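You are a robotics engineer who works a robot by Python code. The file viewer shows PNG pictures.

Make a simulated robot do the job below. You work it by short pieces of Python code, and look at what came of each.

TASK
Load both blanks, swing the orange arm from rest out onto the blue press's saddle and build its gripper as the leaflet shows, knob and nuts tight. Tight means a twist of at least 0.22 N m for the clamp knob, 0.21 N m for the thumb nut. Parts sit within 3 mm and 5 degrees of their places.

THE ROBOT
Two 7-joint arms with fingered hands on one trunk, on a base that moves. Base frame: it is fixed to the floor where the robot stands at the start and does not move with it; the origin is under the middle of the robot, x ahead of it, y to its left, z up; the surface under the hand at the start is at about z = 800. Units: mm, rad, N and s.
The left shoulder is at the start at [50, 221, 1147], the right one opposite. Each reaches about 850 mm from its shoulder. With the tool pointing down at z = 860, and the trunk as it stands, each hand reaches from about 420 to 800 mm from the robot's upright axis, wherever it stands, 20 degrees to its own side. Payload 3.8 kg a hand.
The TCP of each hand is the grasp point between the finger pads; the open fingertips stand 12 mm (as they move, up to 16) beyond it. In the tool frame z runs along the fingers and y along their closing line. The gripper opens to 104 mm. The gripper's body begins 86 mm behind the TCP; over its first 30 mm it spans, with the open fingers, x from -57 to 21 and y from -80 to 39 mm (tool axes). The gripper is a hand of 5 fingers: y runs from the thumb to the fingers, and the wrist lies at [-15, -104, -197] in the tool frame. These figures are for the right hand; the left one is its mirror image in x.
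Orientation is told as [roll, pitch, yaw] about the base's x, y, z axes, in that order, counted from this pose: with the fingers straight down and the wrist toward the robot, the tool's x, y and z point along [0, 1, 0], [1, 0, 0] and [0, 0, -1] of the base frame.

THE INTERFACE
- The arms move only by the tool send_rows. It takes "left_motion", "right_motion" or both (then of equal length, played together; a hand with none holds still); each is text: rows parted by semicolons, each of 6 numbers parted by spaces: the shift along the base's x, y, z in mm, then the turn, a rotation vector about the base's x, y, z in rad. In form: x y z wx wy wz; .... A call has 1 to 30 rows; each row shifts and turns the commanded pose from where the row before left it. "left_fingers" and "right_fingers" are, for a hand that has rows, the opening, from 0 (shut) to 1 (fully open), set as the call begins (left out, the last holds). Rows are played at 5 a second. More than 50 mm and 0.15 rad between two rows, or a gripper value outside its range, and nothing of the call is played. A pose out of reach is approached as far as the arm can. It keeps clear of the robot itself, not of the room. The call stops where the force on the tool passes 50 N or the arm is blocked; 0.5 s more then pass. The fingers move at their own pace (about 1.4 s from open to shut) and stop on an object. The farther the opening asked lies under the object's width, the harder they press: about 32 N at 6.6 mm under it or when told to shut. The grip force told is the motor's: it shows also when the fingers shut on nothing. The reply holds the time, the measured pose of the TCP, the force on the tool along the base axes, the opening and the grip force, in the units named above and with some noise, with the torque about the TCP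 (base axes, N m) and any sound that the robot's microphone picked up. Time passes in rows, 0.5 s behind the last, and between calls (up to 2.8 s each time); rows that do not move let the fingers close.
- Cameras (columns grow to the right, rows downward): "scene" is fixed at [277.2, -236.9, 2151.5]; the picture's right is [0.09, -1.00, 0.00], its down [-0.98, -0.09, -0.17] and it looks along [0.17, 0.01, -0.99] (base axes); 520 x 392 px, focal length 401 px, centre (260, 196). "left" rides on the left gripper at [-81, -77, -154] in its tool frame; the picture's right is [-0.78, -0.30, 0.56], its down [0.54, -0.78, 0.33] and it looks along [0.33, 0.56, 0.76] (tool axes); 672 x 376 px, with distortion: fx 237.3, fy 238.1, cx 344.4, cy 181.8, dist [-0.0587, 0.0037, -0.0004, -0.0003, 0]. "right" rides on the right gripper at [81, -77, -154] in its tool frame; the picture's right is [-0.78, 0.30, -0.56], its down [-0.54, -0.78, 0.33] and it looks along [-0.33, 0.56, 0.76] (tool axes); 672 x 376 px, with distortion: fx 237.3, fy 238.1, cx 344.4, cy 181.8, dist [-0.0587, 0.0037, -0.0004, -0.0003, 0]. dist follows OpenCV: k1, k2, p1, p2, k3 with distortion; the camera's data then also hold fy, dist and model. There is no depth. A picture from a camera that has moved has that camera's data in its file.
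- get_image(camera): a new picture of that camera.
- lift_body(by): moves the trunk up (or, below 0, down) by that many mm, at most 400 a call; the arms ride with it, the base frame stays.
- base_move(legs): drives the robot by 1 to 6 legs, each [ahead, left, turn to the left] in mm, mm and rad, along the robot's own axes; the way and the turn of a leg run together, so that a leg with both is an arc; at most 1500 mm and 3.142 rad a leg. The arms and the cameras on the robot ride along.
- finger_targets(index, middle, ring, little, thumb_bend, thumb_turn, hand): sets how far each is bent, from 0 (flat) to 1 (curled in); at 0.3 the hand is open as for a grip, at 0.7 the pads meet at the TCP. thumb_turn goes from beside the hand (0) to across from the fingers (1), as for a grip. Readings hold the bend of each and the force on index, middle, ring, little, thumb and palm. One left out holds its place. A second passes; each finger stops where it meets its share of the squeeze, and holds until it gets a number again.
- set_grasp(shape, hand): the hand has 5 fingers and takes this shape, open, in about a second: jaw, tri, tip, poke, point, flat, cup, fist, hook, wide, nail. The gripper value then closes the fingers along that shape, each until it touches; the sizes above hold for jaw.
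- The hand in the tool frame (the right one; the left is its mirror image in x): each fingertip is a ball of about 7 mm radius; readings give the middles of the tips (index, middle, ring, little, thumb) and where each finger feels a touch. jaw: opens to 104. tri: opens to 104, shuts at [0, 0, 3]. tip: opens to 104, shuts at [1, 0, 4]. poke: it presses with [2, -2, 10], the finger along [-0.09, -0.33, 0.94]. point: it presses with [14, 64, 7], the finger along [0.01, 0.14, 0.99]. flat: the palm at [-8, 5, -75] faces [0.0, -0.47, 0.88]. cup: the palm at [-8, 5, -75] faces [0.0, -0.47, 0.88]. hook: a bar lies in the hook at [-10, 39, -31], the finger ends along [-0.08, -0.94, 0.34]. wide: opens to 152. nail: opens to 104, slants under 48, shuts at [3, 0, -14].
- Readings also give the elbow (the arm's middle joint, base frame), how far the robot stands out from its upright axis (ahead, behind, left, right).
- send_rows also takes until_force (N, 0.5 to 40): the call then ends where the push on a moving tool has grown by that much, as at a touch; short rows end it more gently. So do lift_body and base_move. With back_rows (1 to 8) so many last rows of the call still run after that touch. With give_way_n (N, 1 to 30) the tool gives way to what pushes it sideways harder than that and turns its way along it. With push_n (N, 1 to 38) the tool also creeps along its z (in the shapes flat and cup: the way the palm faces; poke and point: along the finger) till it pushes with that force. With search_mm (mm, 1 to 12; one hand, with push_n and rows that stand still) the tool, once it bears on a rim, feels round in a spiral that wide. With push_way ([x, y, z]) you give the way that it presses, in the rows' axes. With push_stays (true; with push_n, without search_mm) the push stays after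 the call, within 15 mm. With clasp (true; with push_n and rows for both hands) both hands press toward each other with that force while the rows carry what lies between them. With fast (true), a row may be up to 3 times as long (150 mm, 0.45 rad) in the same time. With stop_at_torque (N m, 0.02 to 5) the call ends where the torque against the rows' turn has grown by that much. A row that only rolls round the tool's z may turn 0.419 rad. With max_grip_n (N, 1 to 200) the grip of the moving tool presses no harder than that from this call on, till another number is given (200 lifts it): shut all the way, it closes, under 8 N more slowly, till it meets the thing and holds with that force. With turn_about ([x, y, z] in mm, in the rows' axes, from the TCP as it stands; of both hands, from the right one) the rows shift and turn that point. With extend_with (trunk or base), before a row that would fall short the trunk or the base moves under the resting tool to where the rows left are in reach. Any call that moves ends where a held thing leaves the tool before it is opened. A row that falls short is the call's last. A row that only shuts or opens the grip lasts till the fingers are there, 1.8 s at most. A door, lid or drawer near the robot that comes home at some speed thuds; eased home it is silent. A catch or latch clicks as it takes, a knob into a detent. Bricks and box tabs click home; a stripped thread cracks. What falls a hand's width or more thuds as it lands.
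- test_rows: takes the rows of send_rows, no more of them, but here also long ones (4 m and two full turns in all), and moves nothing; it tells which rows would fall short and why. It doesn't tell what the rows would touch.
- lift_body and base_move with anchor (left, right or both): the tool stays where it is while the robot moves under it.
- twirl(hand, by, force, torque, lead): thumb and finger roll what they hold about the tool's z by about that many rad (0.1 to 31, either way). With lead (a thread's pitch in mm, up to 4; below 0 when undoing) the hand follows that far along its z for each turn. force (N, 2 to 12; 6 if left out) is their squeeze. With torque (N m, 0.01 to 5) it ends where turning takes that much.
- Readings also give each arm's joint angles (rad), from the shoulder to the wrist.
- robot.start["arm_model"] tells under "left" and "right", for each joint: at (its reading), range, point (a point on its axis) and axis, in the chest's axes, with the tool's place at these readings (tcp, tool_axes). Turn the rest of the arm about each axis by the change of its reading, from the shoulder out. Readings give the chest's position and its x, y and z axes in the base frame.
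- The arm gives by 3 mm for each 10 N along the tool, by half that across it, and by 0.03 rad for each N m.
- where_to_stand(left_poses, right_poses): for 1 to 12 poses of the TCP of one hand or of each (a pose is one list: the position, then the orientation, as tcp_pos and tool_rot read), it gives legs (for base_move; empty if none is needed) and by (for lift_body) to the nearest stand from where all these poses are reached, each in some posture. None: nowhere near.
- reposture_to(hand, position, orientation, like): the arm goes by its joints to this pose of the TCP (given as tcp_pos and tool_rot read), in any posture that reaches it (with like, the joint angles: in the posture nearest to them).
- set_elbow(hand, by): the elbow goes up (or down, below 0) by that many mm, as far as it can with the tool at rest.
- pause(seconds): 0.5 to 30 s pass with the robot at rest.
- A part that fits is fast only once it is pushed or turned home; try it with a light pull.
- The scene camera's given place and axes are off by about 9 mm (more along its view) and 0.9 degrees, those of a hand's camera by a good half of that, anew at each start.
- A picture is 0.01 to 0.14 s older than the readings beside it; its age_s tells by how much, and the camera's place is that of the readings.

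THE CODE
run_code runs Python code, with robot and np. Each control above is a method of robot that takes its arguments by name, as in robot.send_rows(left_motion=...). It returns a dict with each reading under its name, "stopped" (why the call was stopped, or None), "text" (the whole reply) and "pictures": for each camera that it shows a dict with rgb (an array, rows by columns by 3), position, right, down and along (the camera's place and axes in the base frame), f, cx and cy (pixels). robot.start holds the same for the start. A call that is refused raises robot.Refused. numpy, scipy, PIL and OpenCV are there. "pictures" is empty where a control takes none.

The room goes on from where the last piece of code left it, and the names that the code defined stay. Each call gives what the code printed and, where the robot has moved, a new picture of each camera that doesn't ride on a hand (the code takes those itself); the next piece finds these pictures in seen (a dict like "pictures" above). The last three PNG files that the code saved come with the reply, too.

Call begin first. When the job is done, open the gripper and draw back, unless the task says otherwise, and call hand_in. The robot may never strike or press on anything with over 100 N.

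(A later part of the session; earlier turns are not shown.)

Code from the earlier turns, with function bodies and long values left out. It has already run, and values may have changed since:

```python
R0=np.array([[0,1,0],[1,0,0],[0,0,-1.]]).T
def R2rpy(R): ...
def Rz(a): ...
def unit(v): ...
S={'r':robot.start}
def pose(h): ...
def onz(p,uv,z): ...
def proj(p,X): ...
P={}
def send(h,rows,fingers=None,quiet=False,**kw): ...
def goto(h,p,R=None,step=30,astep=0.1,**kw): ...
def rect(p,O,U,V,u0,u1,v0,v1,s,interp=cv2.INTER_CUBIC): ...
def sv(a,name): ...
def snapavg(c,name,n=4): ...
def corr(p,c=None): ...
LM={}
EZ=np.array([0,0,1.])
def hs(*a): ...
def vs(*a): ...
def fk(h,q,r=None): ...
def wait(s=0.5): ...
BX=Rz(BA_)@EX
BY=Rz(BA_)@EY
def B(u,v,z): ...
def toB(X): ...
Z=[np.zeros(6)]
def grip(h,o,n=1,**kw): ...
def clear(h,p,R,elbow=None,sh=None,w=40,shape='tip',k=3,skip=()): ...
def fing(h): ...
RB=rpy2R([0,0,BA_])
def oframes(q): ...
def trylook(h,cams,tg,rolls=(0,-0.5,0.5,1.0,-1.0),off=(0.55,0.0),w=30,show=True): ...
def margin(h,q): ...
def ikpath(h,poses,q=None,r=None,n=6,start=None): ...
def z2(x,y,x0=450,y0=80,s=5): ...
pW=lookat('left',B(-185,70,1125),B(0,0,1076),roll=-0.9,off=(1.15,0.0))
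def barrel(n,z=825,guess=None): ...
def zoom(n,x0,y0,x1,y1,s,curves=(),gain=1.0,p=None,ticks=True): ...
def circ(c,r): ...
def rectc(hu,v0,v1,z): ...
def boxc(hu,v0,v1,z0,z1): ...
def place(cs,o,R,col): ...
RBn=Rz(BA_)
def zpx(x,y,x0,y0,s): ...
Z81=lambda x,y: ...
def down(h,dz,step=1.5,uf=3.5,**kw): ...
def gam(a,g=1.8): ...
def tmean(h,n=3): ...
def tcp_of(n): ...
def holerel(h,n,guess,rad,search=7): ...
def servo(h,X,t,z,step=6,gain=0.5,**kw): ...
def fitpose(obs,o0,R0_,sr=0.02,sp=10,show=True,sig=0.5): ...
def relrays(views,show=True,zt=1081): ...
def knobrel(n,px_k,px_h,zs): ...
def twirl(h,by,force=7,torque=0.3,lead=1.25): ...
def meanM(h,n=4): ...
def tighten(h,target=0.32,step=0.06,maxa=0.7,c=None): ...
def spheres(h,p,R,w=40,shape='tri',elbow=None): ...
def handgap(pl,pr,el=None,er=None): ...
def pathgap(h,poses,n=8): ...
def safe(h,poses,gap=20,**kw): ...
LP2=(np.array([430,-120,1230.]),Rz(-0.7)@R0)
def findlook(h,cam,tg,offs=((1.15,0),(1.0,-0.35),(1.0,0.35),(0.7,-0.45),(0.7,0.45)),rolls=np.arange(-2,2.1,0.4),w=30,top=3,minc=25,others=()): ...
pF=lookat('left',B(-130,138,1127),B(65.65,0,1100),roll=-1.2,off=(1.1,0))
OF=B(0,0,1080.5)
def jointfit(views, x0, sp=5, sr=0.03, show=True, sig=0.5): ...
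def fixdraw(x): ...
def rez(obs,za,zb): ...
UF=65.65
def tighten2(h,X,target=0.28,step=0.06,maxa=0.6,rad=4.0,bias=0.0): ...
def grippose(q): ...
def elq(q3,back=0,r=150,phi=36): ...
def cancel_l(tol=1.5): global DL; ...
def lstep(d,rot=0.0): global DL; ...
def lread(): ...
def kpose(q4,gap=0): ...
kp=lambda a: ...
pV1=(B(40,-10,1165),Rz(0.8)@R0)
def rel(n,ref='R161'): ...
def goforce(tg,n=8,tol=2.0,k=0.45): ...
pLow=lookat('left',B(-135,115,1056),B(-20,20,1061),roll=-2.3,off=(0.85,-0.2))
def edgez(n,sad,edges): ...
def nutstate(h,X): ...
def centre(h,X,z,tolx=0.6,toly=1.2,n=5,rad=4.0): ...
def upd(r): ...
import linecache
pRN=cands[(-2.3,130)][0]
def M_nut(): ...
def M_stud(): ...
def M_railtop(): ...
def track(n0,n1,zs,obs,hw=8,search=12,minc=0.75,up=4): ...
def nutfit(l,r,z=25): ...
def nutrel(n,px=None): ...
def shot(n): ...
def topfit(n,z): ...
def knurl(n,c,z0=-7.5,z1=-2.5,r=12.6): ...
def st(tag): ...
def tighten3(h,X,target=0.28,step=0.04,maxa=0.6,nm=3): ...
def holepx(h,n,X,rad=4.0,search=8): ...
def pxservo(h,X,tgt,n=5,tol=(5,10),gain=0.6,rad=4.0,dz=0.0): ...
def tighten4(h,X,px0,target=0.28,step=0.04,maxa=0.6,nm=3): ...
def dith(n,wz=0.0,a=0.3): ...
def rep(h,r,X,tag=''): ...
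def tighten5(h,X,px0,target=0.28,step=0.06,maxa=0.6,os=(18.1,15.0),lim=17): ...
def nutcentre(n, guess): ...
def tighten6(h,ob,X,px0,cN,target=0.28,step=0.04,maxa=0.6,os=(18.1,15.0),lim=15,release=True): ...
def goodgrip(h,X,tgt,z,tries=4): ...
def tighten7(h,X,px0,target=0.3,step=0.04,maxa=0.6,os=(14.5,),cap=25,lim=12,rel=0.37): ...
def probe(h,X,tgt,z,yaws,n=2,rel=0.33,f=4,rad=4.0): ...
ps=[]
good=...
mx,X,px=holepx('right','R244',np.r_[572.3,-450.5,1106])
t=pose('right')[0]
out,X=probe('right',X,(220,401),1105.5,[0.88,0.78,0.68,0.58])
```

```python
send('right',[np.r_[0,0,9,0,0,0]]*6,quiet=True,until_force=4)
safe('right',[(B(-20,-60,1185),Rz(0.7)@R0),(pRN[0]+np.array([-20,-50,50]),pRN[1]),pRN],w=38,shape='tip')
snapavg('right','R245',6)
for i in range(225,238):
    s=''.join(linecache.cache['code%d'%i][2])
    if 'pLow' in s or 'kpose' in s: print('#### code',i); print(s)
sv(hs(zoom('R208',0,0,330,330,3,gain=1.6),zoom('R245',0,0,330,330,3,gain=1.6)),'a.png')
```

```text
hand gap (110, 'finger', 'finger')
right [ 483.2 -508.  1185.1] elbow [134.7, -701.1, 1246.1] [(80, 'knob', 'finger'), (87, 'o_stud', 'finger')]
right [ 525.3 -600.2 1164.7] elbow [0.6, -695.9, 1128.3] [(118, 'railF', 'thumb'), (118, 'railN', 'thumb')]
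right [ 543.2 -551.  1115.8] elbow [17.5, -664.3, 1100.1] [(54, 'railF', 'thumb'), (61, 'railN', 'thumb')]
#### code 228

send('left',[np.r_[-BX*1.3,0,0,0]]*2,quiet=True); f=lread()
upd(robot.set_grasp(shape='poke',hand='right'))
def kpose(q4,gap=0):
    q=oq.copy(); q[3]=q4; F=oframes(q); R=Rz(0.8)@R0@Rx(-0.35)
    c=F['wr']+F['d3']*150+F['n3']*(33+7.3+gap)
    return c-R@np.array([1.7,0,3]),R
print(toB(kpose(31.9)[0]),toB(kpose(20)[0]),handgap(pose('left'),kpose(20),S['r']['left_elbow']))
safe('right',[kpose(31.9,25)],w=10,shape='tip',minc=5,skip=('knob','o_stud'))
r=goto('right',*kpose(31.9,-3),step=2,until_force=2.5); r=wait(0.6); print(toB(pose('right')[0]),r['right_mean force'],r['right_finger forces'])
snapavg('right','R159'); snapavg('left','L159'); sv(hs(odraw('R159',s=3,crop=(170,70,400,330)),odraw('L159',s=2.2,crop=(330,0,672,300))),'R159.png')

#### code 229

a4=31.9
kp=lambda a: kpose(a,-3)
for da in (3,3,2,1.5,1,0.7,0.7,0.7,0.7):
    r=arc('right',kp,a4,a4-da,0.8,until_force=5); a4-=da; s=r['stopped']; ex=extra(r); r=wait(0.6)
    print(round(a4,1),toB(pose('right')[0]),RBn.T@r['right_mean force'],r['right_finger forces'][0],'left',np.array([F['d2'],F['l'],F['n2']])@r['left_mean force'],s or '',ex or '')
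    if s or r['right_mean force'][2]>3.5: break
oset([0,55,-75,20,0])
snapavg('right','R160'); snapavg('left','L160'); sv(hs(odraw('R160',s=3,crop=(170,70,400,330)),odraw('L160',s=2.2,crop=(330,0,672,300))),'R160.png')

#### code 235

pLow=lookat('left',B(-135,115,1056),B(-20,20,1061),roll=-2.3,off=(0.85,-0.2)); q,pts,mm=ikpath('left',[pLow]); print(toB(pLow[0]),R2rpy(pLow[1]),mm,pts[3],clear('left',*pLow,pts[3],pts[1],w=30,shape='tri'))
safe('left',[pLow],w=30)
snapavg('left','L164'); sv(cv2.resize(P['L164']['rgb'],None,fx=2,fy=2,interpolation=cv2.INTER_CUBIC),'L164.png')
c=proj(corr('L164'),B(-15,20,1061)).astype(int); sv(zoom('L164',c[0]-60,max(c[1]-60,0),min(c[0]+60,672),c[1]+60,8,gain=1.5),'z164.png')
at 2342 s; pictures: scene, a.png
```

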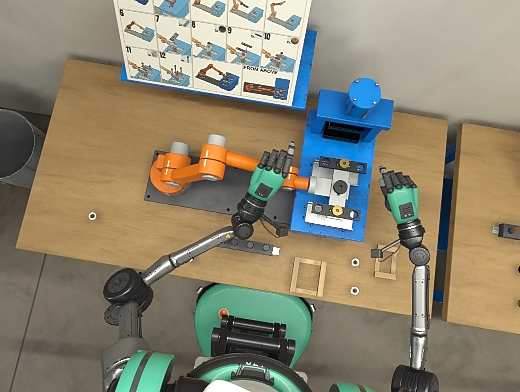

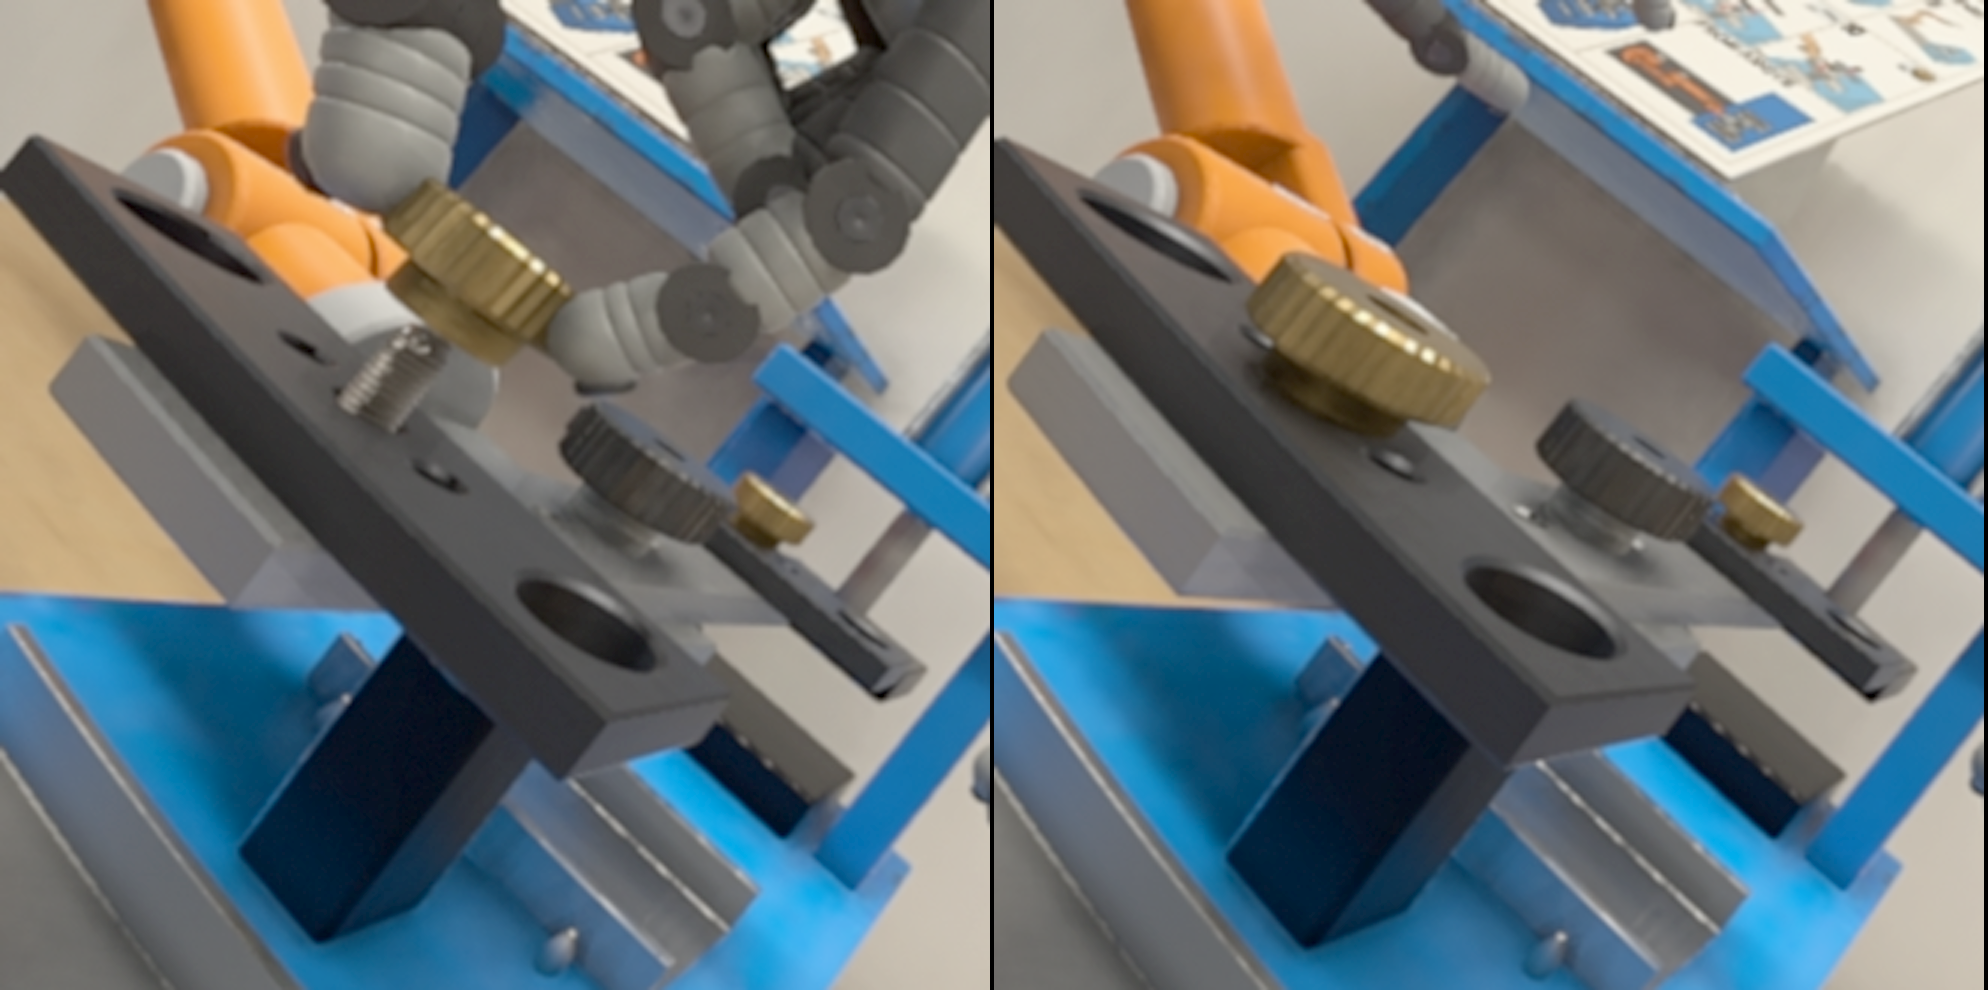

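```python
safe('left',[(B(-20,150,1200),pF[1]),pW],w=44,shape='tip')
snapavg('left','L246',5)
safe('left',[pLow],w=44,shape='tip')
snapavg('left','L247',5)
safe('right',[(pRN[0]+np.array([-20,-50,60]),pRN[1]),(B(0,-80,1190),Rz(0.8)@R0),pV1],w=38,shape='tip')
snapavg('right','R248',5)
sv(hs(zoom('L164',440,20,672,300,4,gain=1.4),zoom('L247',440,20,672,300,4,gain=1.4)),'a.png')
sv(hs(zoom('R161',130,80,380,376,3.8,gain=1.2),zoom('R248',130,80,380,376,3.8,gain=1.2)),'b.png')
sv(hs(zoom('L163',470,100,672,330,4,gain=1.3),zoom('L246',470,100,672,330,4,gain=1.3)),'c.png')
```

```text
hand gap (128, 'cam', 'cam')
left [ 495.5 -298.1 1199.8] elbow [144.5, 85.3, 1111.8] [(69, 'o_wr', 'thumb'), (72, 'o_fore', 'thumb')]
left [ 502.3 -310.7 1170.6] elbow [150.3, 32.5, 1082.8] [(42, 'o_wr', 'thumb'), (55, 'o_link', 'thumb')]
hand gap (120, 'finger', 'finger')
left [ 501.7 -384.7 1188. ] elbow [205.2, 56.8, 1149.4] [(55, 'bed', 'cam'), (59, 'railN', 'thumb')]
hand gap (59, 'finger', 'thumb')
right [ 522.9 -601.1 1177.8] elbow [-2.1, -707.1, 1141.1] [(124, 'railN', 'thumb'), (126, 'railF', 'thumb')]
right [ 503.7 -527.1 1188.8] elbow [150.5, -691.9, 1255.1] [(92, 'knob', 'finger'), (99, 'o_stud', 'finger')]
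right [ 545.8 -460.4 1166.1] elbow [192.1, -650.0, 1245.8] [(60, 'cyl', 'knuckle'), (61, 'nutF', 'finger')]
at 2353 s; pictures: scene, a.png, b.png, c.png
```

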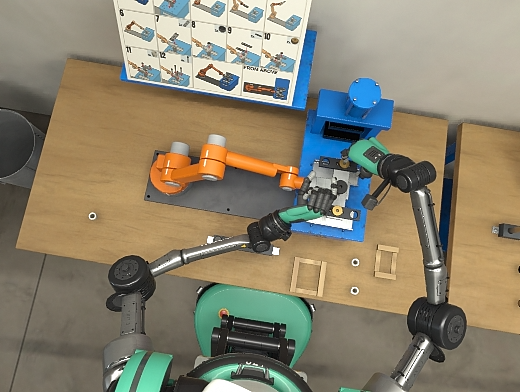

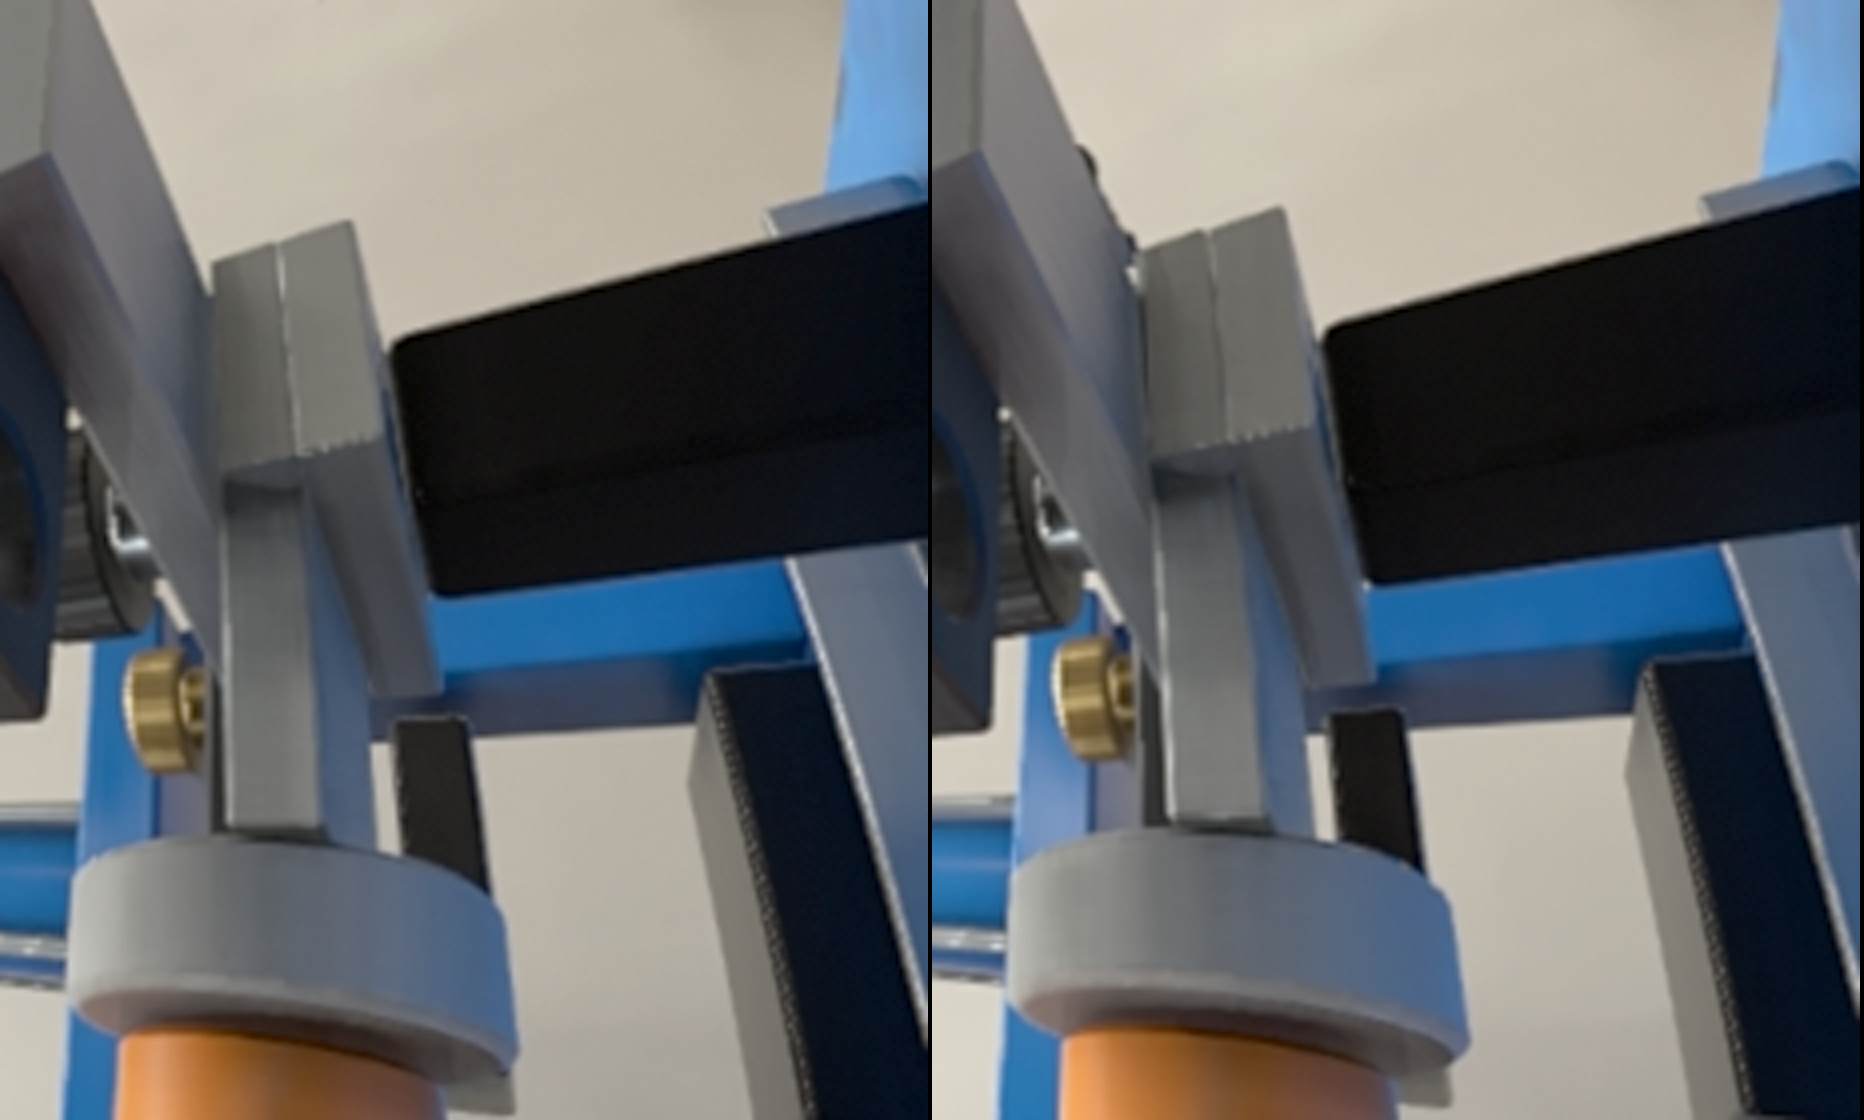

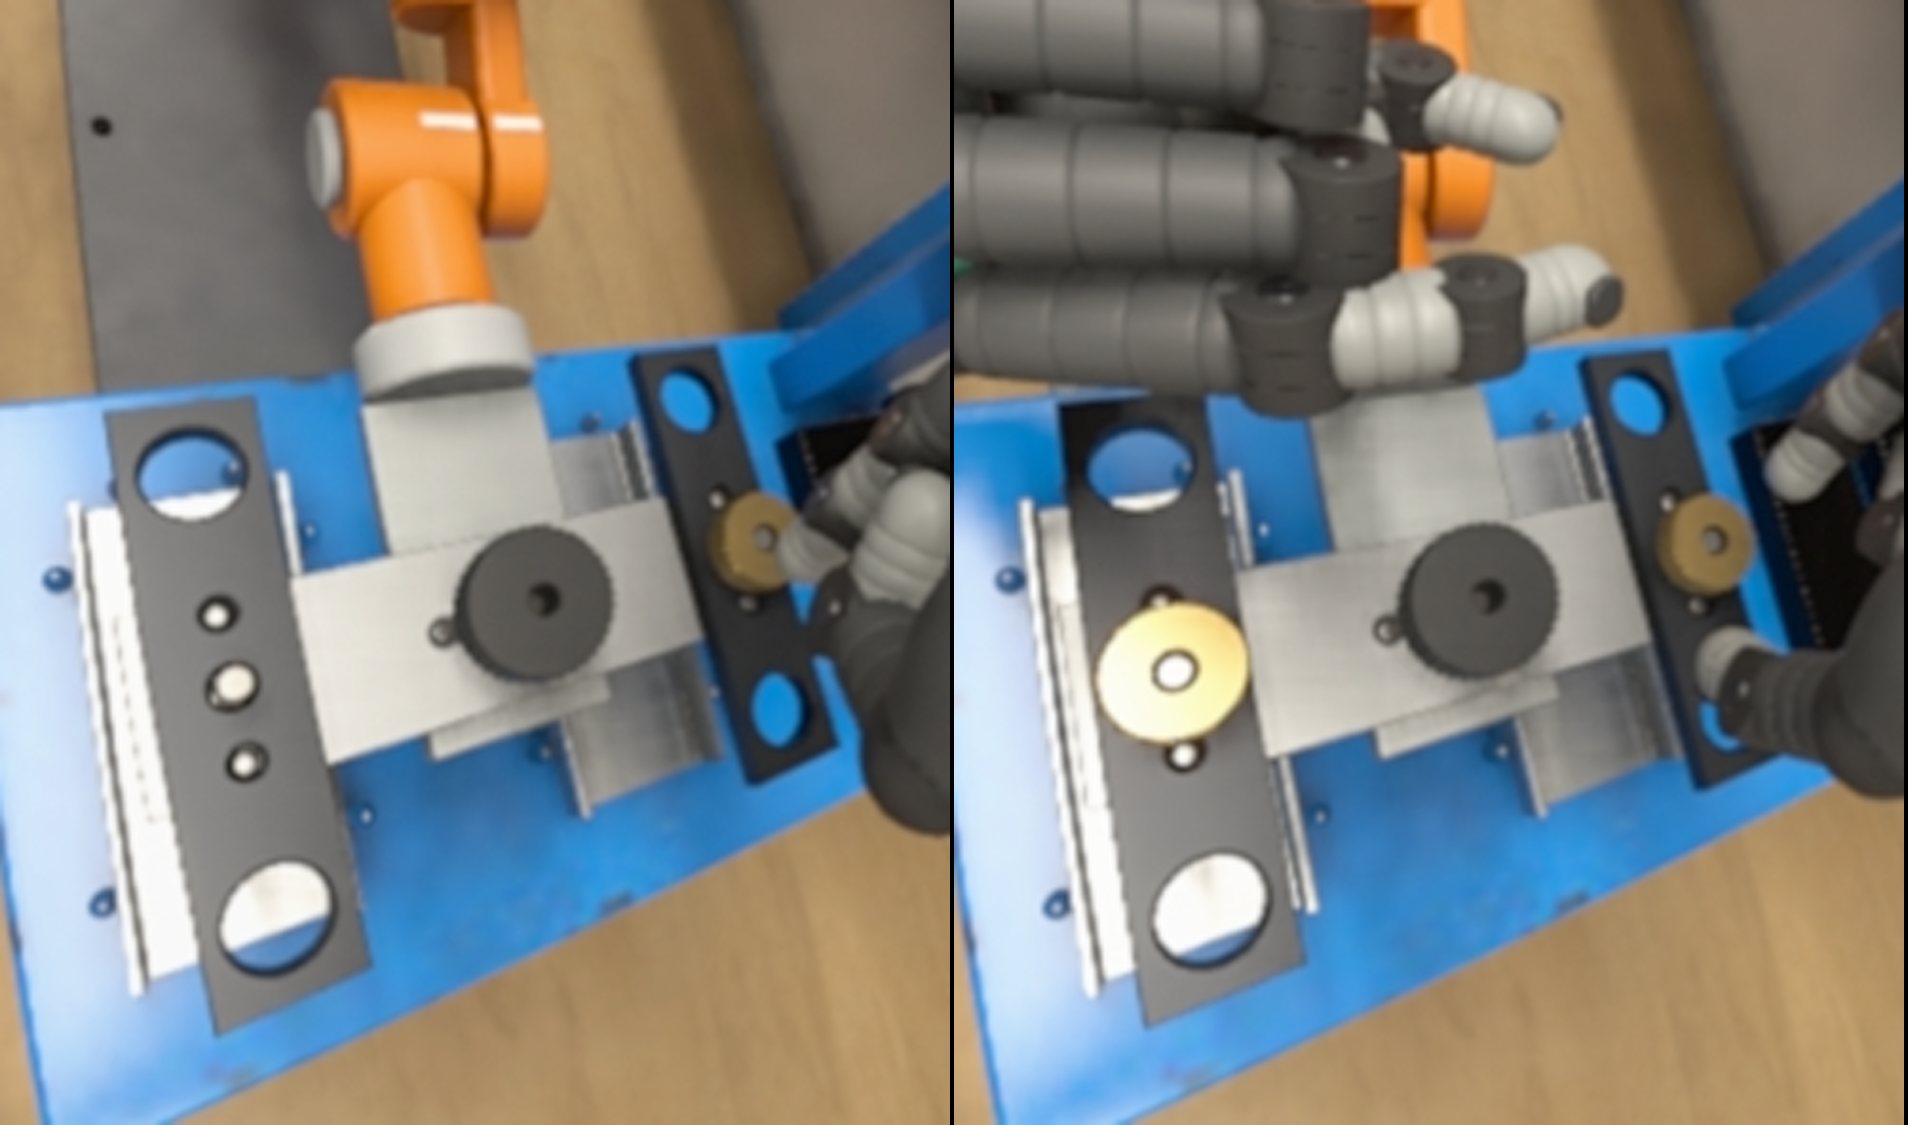

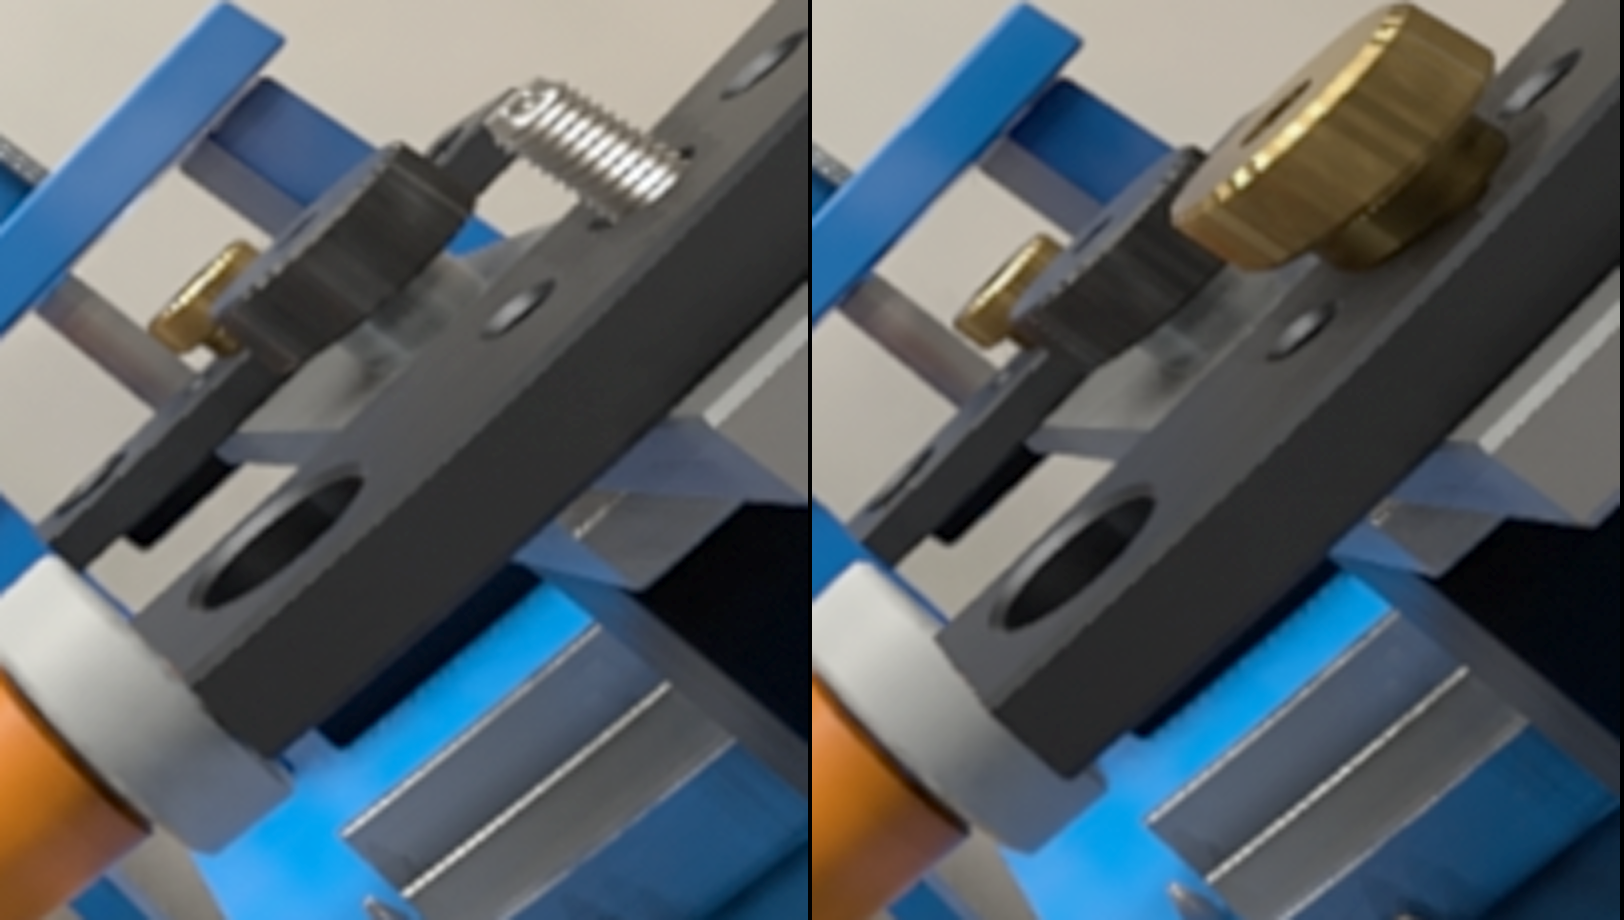

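```python
ZV=(130,80,3.8)
PINOBS=[('pin8',(56,580)),('pin11',(103,905)),('pin9',(309,529)),('pin10',(366,815)),('pin1',(591,419)),('pin5',(546,750))]
p=corr('R248'); print([(k,((proj(p,LM[k]+EZ*3)-[130,80]+0.5)*3.8).round()) for k in ['pin%d'%i for i in range(12)]])
safe('left',[pW,(pW[0]+np.array([-50,60,50]),pW[1]),LP2],w=44,shape='tip')
snapavg('right','R249',6)
cur=place(M_railtop(),OF+RBn@np.array([-UF,0,0]),RBn,(255,0,0))+place(M_railtop(),OF+RBn@np.array([UF,0,0]),RBn,(255,0,0))+[(circ(LM['pin%d'%i],4),(0,255,0)) for i in range(12)]+[(circ(OF+EZ*24.5,4),(255,0,0))]
sv(hs(zoom('R249',130,80,380,376,3.8,gain=1.2),zoom('R249',130,80,380,376,3.8,cur,gain=1.2)),'b.png')
```

```text
[('pin0', array([590., 420.])), ('pin1', array([516., 431.])), ('pin2', array([647., 470.])), ('pin3', array([481., 502.])), ('pin4', array([706., 691.])), ('pin5', array([539., 750.])), ('pin6', array([231., 472.])), ('pin7', array([118., 488.])), ('pin8', array([ 54., 580.])), ('pin9', array([307., 534.])), ('pin10', array([363., 815.])), ('pin11', array([103., 905.]))]
hand gap (65, 'finger', 'thumb')
left [ 503.2 -311.5 1171.4] elbow [146.8, 23.2, 1083.7] [(42, 'o_wr', 'thumb'), (55, 'o_link', 'thumb')]
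left [ 451.5 -250.9 1219.9] elbow [119.9, 87.3, 1095.3] [(115, 'o_fore', 'thumb'), (122, 'o_el', 'thumb')]
left [ 429.7 -120.5 1229.9] elbow [184.1, 161.4, 1237.5] [(68, 'o_el', 'finger'), (77, 'o_up', 'finger')]
at 2361 s; pictures: scene, b.png
```

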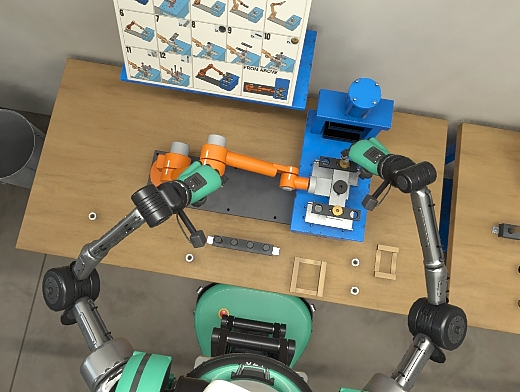

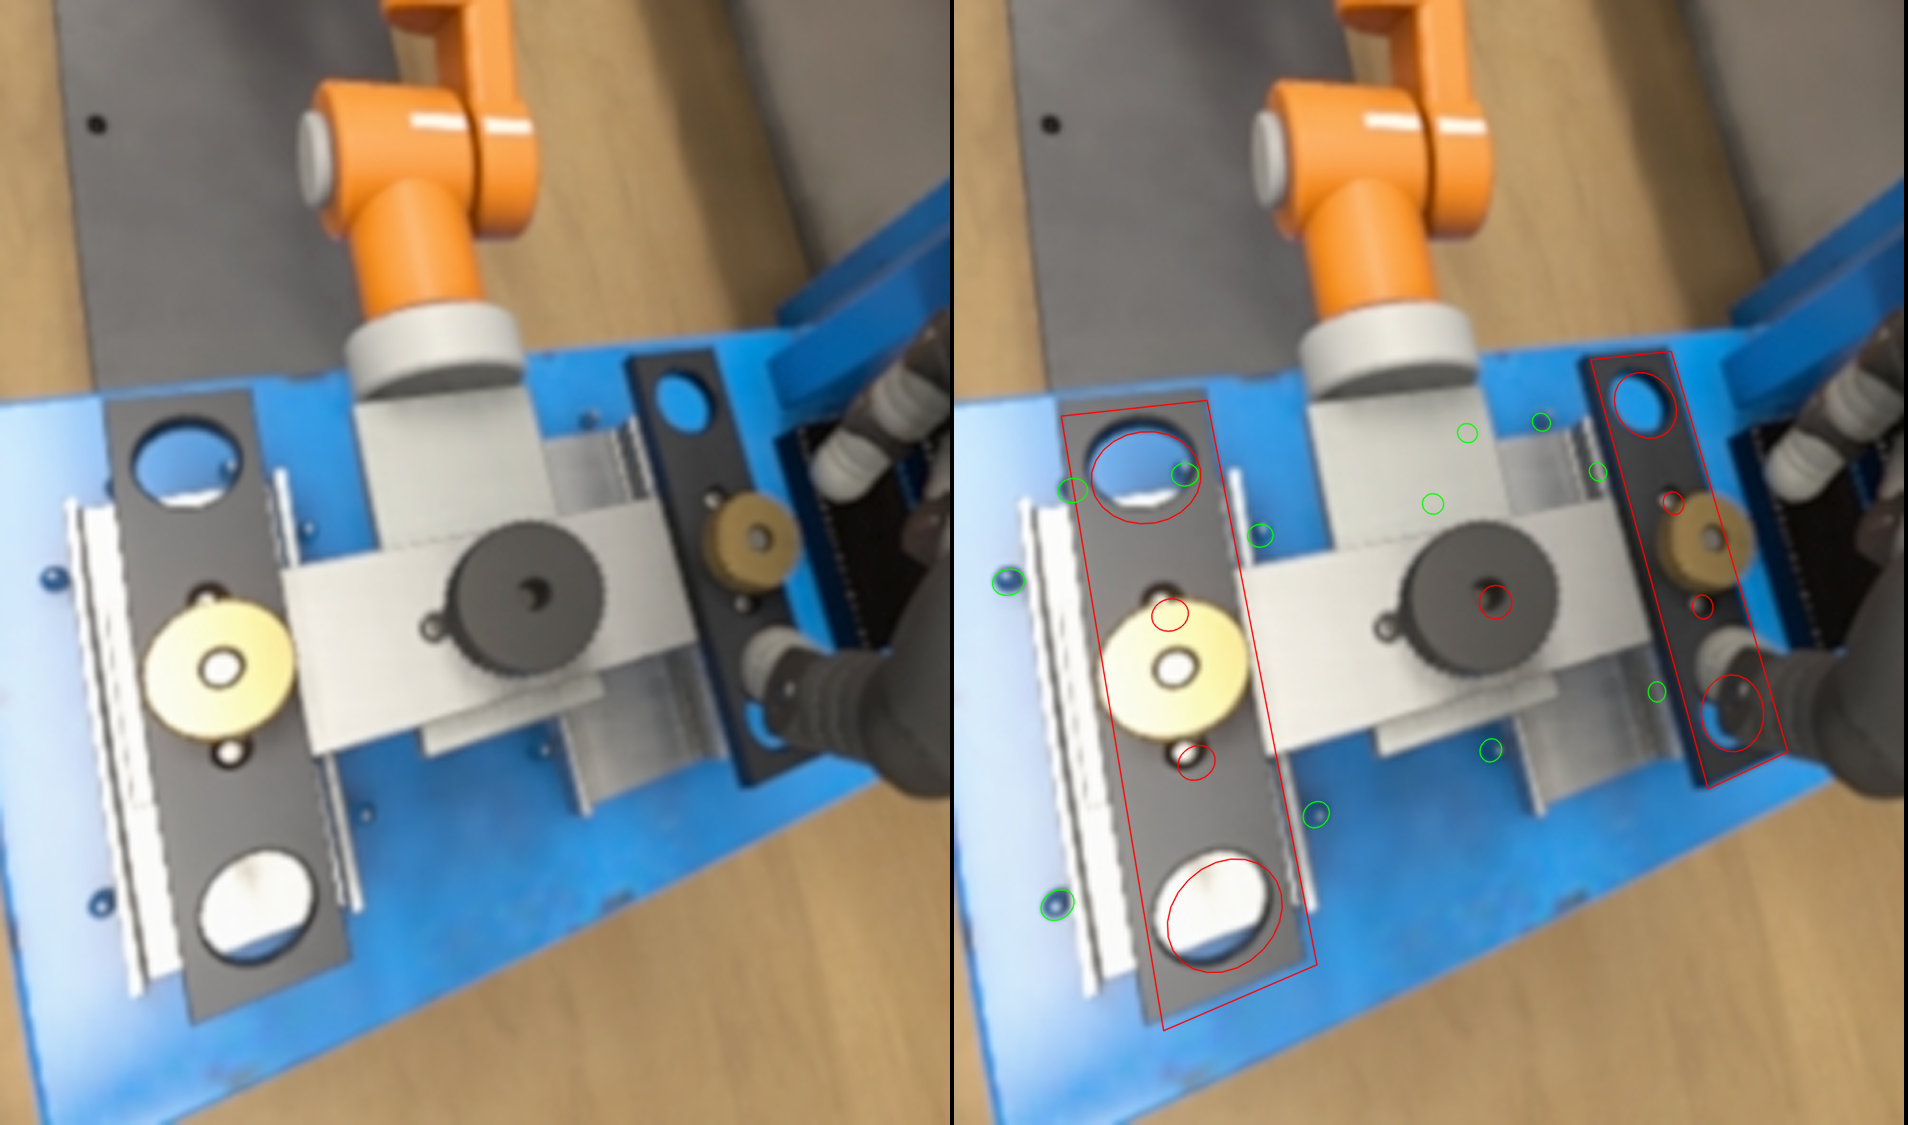

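```python
F=oframes([0,55,-75,20,0]); ims=[]
for n in ('R161','R162','R165','R240','R242','R249'):
    if n not in P: continue
    p=corr(n); c=F['wr']+EZ*26+BX*12
    a=rect(p,c,BX,BY,-30,30,-14,14,9); ims.append(a)
sv(vs(hs(*ims[:3]),hs(*ims[3:])),'a.png'); print(len(ims))
```

```text
6
at 2361 s; pictures: a.png
```

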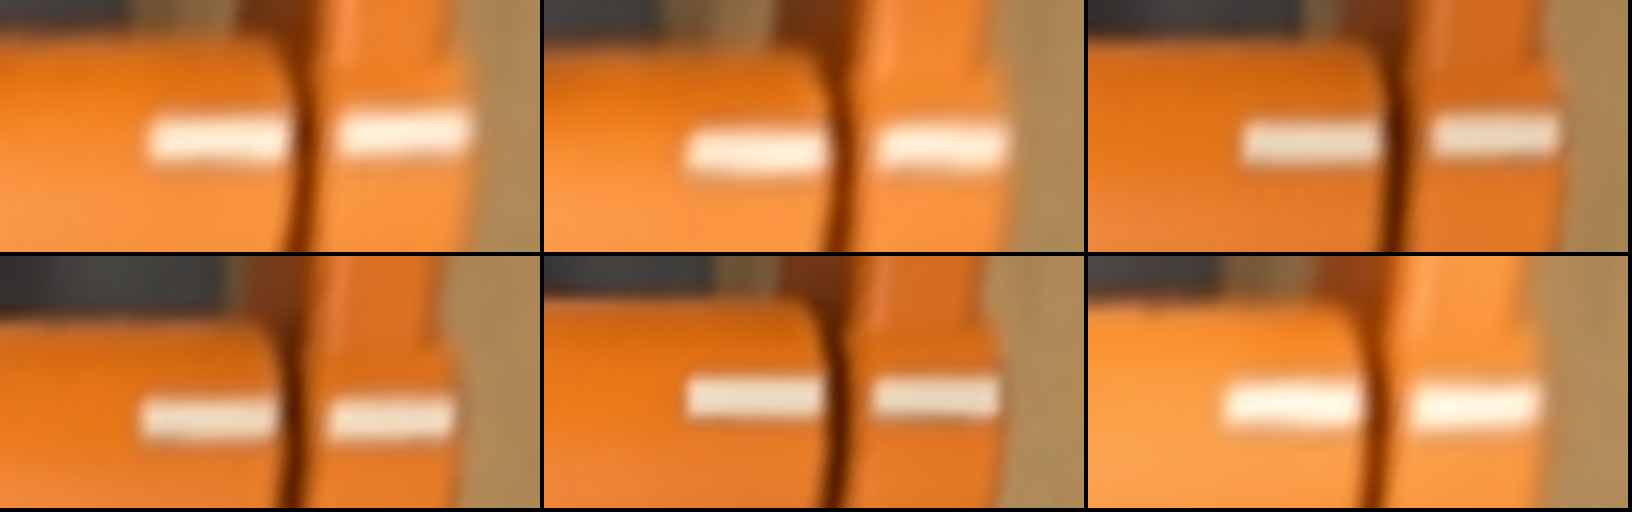

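```python
grip('right',0.58,n=3)
pP=(B(-59,-54,1087.5),RB)
print(clear('right',*pP,w=60,shape='tip',k=4))
safe('right',[(B(-59,-54,1165),RB),(B(-59,-54,1110),RB)],w=60,shape='tip')
r=goto('right',*pP,step=4,until_force=3); wait(0.6)
snapavg('right','R250')
def pushu(h,dirv,fmax,n,step=1.2,skipn=0):
    for i in range(n):
        r=send(h,[np.r_[dirv*step,0,0,0]],quiet=True); r=wait(0.5); F_=RBn.T@r[h+'_mean force']; print(toB(pose(h)[0]),F_,r[h+'_finger forces'][4],r[h+'_fingertips'][4])
        if np.linalg.norm(F_)>fmax: break
pushu('right',BX,6,10)
snapavg('right','R251'); sv(hs(zoom('R250',200,60,450,330,3,gain=1.3),zoom('R251',200,60,450,330,3,gain=1.3)),'a.png')
```

```text
[(18, 'railN', 'thumb'), (24, 'o_pl0', 'finger'), (24, 'o_pl1', 'finger'), (27, 'knob', 'finger')]
hand gap (239, 'finger', 'cam')
right [ 446.  -500.5 1166.6] elbow [111.8, -723.5, 1248.1] [(73, 'knob', 'finger'), (80, 'o_stud', 'finger')]
right [ 445.1 -498.4 1108.3] elbow [101.5, -722.2, 1229.7] [(32, 'knob', 'finger'), (33, 'railN', 'thumb')]
t=2367.7 right pos [442.7, -498.8, 1087.5] rot [-0.002, 0.008, -0.061] F [-0.3, -0.2, -1.1] M [-0.02, -0.02, 0.04] w 59.9 g 0.1 stop: None right joints allow a turn about the tool's z of=[2.269, -3.491]
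[ -60.21  -53.21 1088.4 ] [ 0.18  0.31 -0.09] 0.0 [-0.4, -38.2, 3.2]
[ -56.73  -54.41 1088.9 ] [ 0.1  -0.3   0.19] 0.1 [-0.4, -38.2, 3.2]
[ -57.22  -54.64 1087.2 ] [ 0.2 -0.2  0.2] 0.0 [-0.4, -38.2, 3.2]
[ -55.42  -54.63 1088.4 ] [-0.38 -0.39 -0.1 ] 0.0 [-0.4, -38.2, 3.2]
[ -52.91  -54.78 1087.9 ] [-0.02 -0.06 -0.1 ] 0.1 [-0.4, -38.2, 3.2]
[ -52.09  -53.42 1086.6 ] [-0.15 -0.01 -0.11] 0.0 [-0.4, -38.2, 3.2]
[ -51.87  -53.61 1086.8 ] [-0.42 -0.08 -0.55] 0.0 [0.4, -38.7, 2.9]
[ -51.38  -53.48 1087.6 ] [-0.18 -0.35 -0.43] 0.1 [-0.2, -38.8, 3.1]
[ -51.39  -53.28 1087.8 ] [-0.38  0.08 -0.42] 0.1 [-0.2, -38.8, 3.1]
[ -47.59  -54.86 1087.4 ] [-0.38 -0.52  0.78] 0.0 [0.4, -40.1, 3.2]
at 2378 s; pictures: scene, a.png
```

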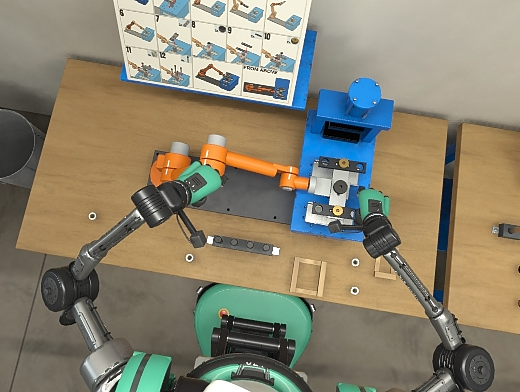

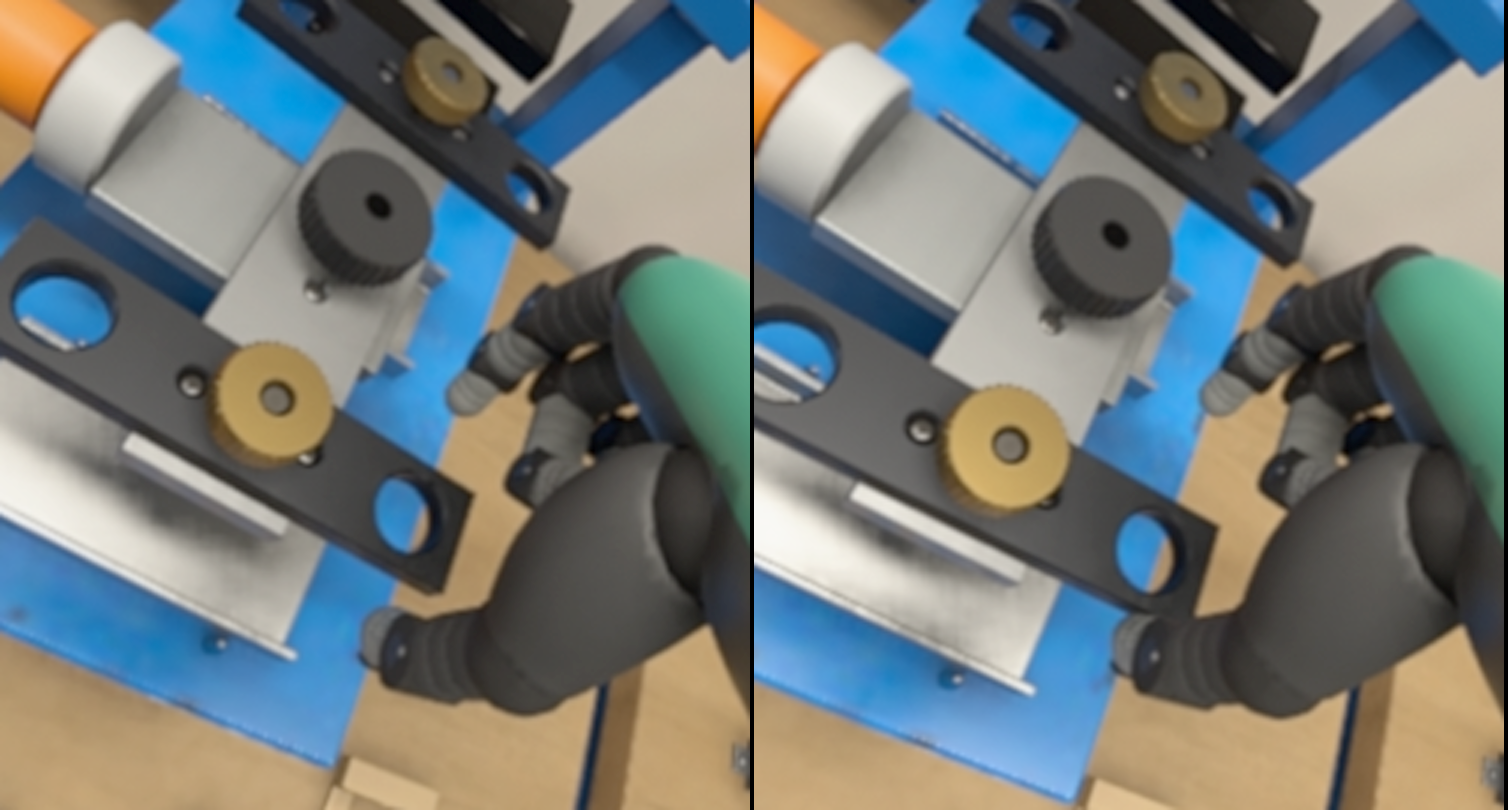

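```python
pushu('right',BX,9,8)
snapavg('right','R252'); fing('right'); sv(hs(zoom('R251',200,60,450,330,3,gain=1.3),zoom('R252',200,60,450,330,3,gain=1.3)),'a.png')
```

```text
[ -47.16  -53.73 1089.9 ] [-0.26 -1.11  2.4 ] 0.0 [-0.9, -40.3, 3.5]
[ -46.53  -54.19 1089.2 ] [ 0.55 -1.7   2.72] 0.0 [-0.3, -40.9, 3.5]
[ -46.68  -53.4  1088.4 ] [ 0.21 -2.25  3.18] 0.0 [-0.1, -41.7, 3.3]
[ -43.76  -55.23 1089.3 ] [-0.46 -2.44  2.86] 0.0 [0.8, -42.9, 3.0]
[ -43.48  -56.61 1088.3 ] [-1.01 -2.03  2.7 ] 1.8 [0.8, -42.9, 3.0]
[ -41.22  -54.17 1088.1 ] [-2.88 -1.02 -0.16] 0.0 [-0.7, -41.2, 2.9]
[ -40.97  -55.06 1088.6 ] [-3.   -1.23 -0.3 ] 0.5 [-1.3, -43.2, 2.5]
[ -39.9   -54.49 1088.2 ] [-3.89 -0.98 -0.25] 0.0 [-1.3, -44.6, 3.4]
right w 64.6 g 0.1 ff [0.1, 0.1, 0.0, 0.0, 0.0, 0.0] tips [[0.4, 36.6, 3.6], [-1.3, -44.6, 3.4]] F [-3.94, -0.74, -0.25] M [-0.01, 0.0, 0.05]
at 2390 s; pictures: scene, a.png
```

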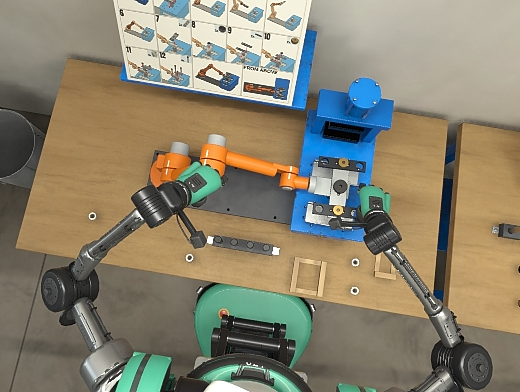

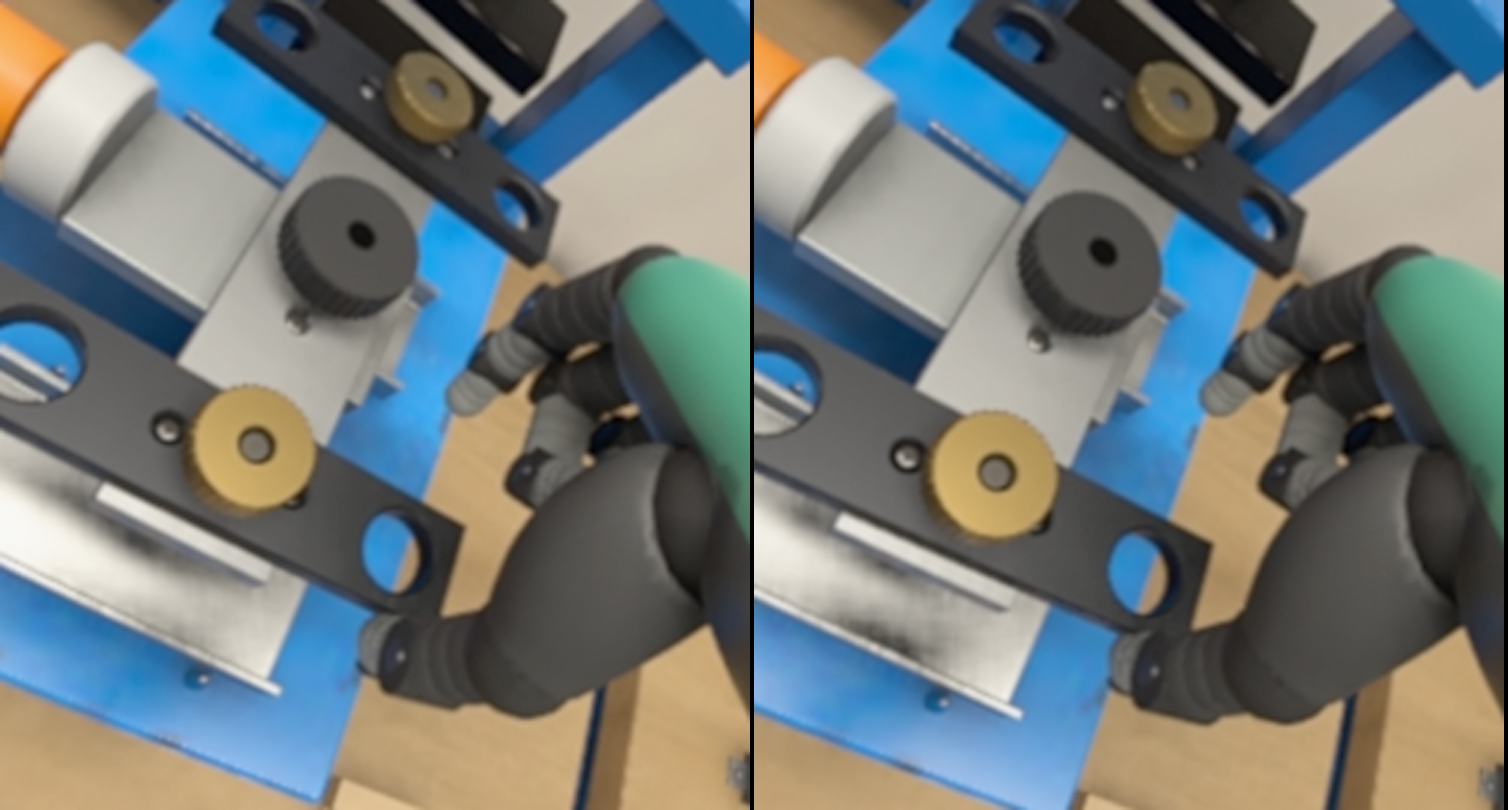

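```python
pushu('right',unit(BX+BY*0.12),12,9,step=2.0)
snapavg('right','R253'); fing('right'); sv(hs(zoom('R252',200,60,450,330,3,gain=1.3),zoom('R253',200,60,450,330,3,gain=1.3)),'a.png')
```

```text
[ -38.66  -55.12 1088.5 ] [-4.56 -1.21 -0.12] 1.2 [-0.8, -45.7, 3.0]
[ -37.06  -55.03 1089.1 ] [-5.54 -1.02 -0.45] 0.0 [-2.7, -45.8, 2.4]
[ -34.    -54.34 1087.9 ] [-7.26 -1.58  0.72] 0.0 [-2.1, -47.1, 2.5]
[ -34.24  -55.26 1087.3 ] [-8.95 -1.76  1.68] 0.1 [-1.8, -48.0, 1.4]
[ -33.54  -53.61 1088.6 ] [-10.04  -1.29   1.83] 4.1 [-2.2, -48.8, 2.4]
[ -32.38  -52.84 1089.  ] [-11.46  -1.69   2.78] 4.9 [-1.1, -49.1, 2.4]
[ -30.67  -53.04 1088.2 ] [-12.89  -0.95   2.51] 0.1 [-1.6, -50.8, 1.7]
right w 70.3 g 0.0 ff [0.1, 0.0, 0.0, 0.0, 0.1, 0.0] tips [[0.4, 36.6, 3.6], [-1.6, -50.8, 1.7]] F [-12.92, -0.17, 2.51] M [0.02, 0.03, 0.04]
at 2400 s; pictures: scene, a.png
```

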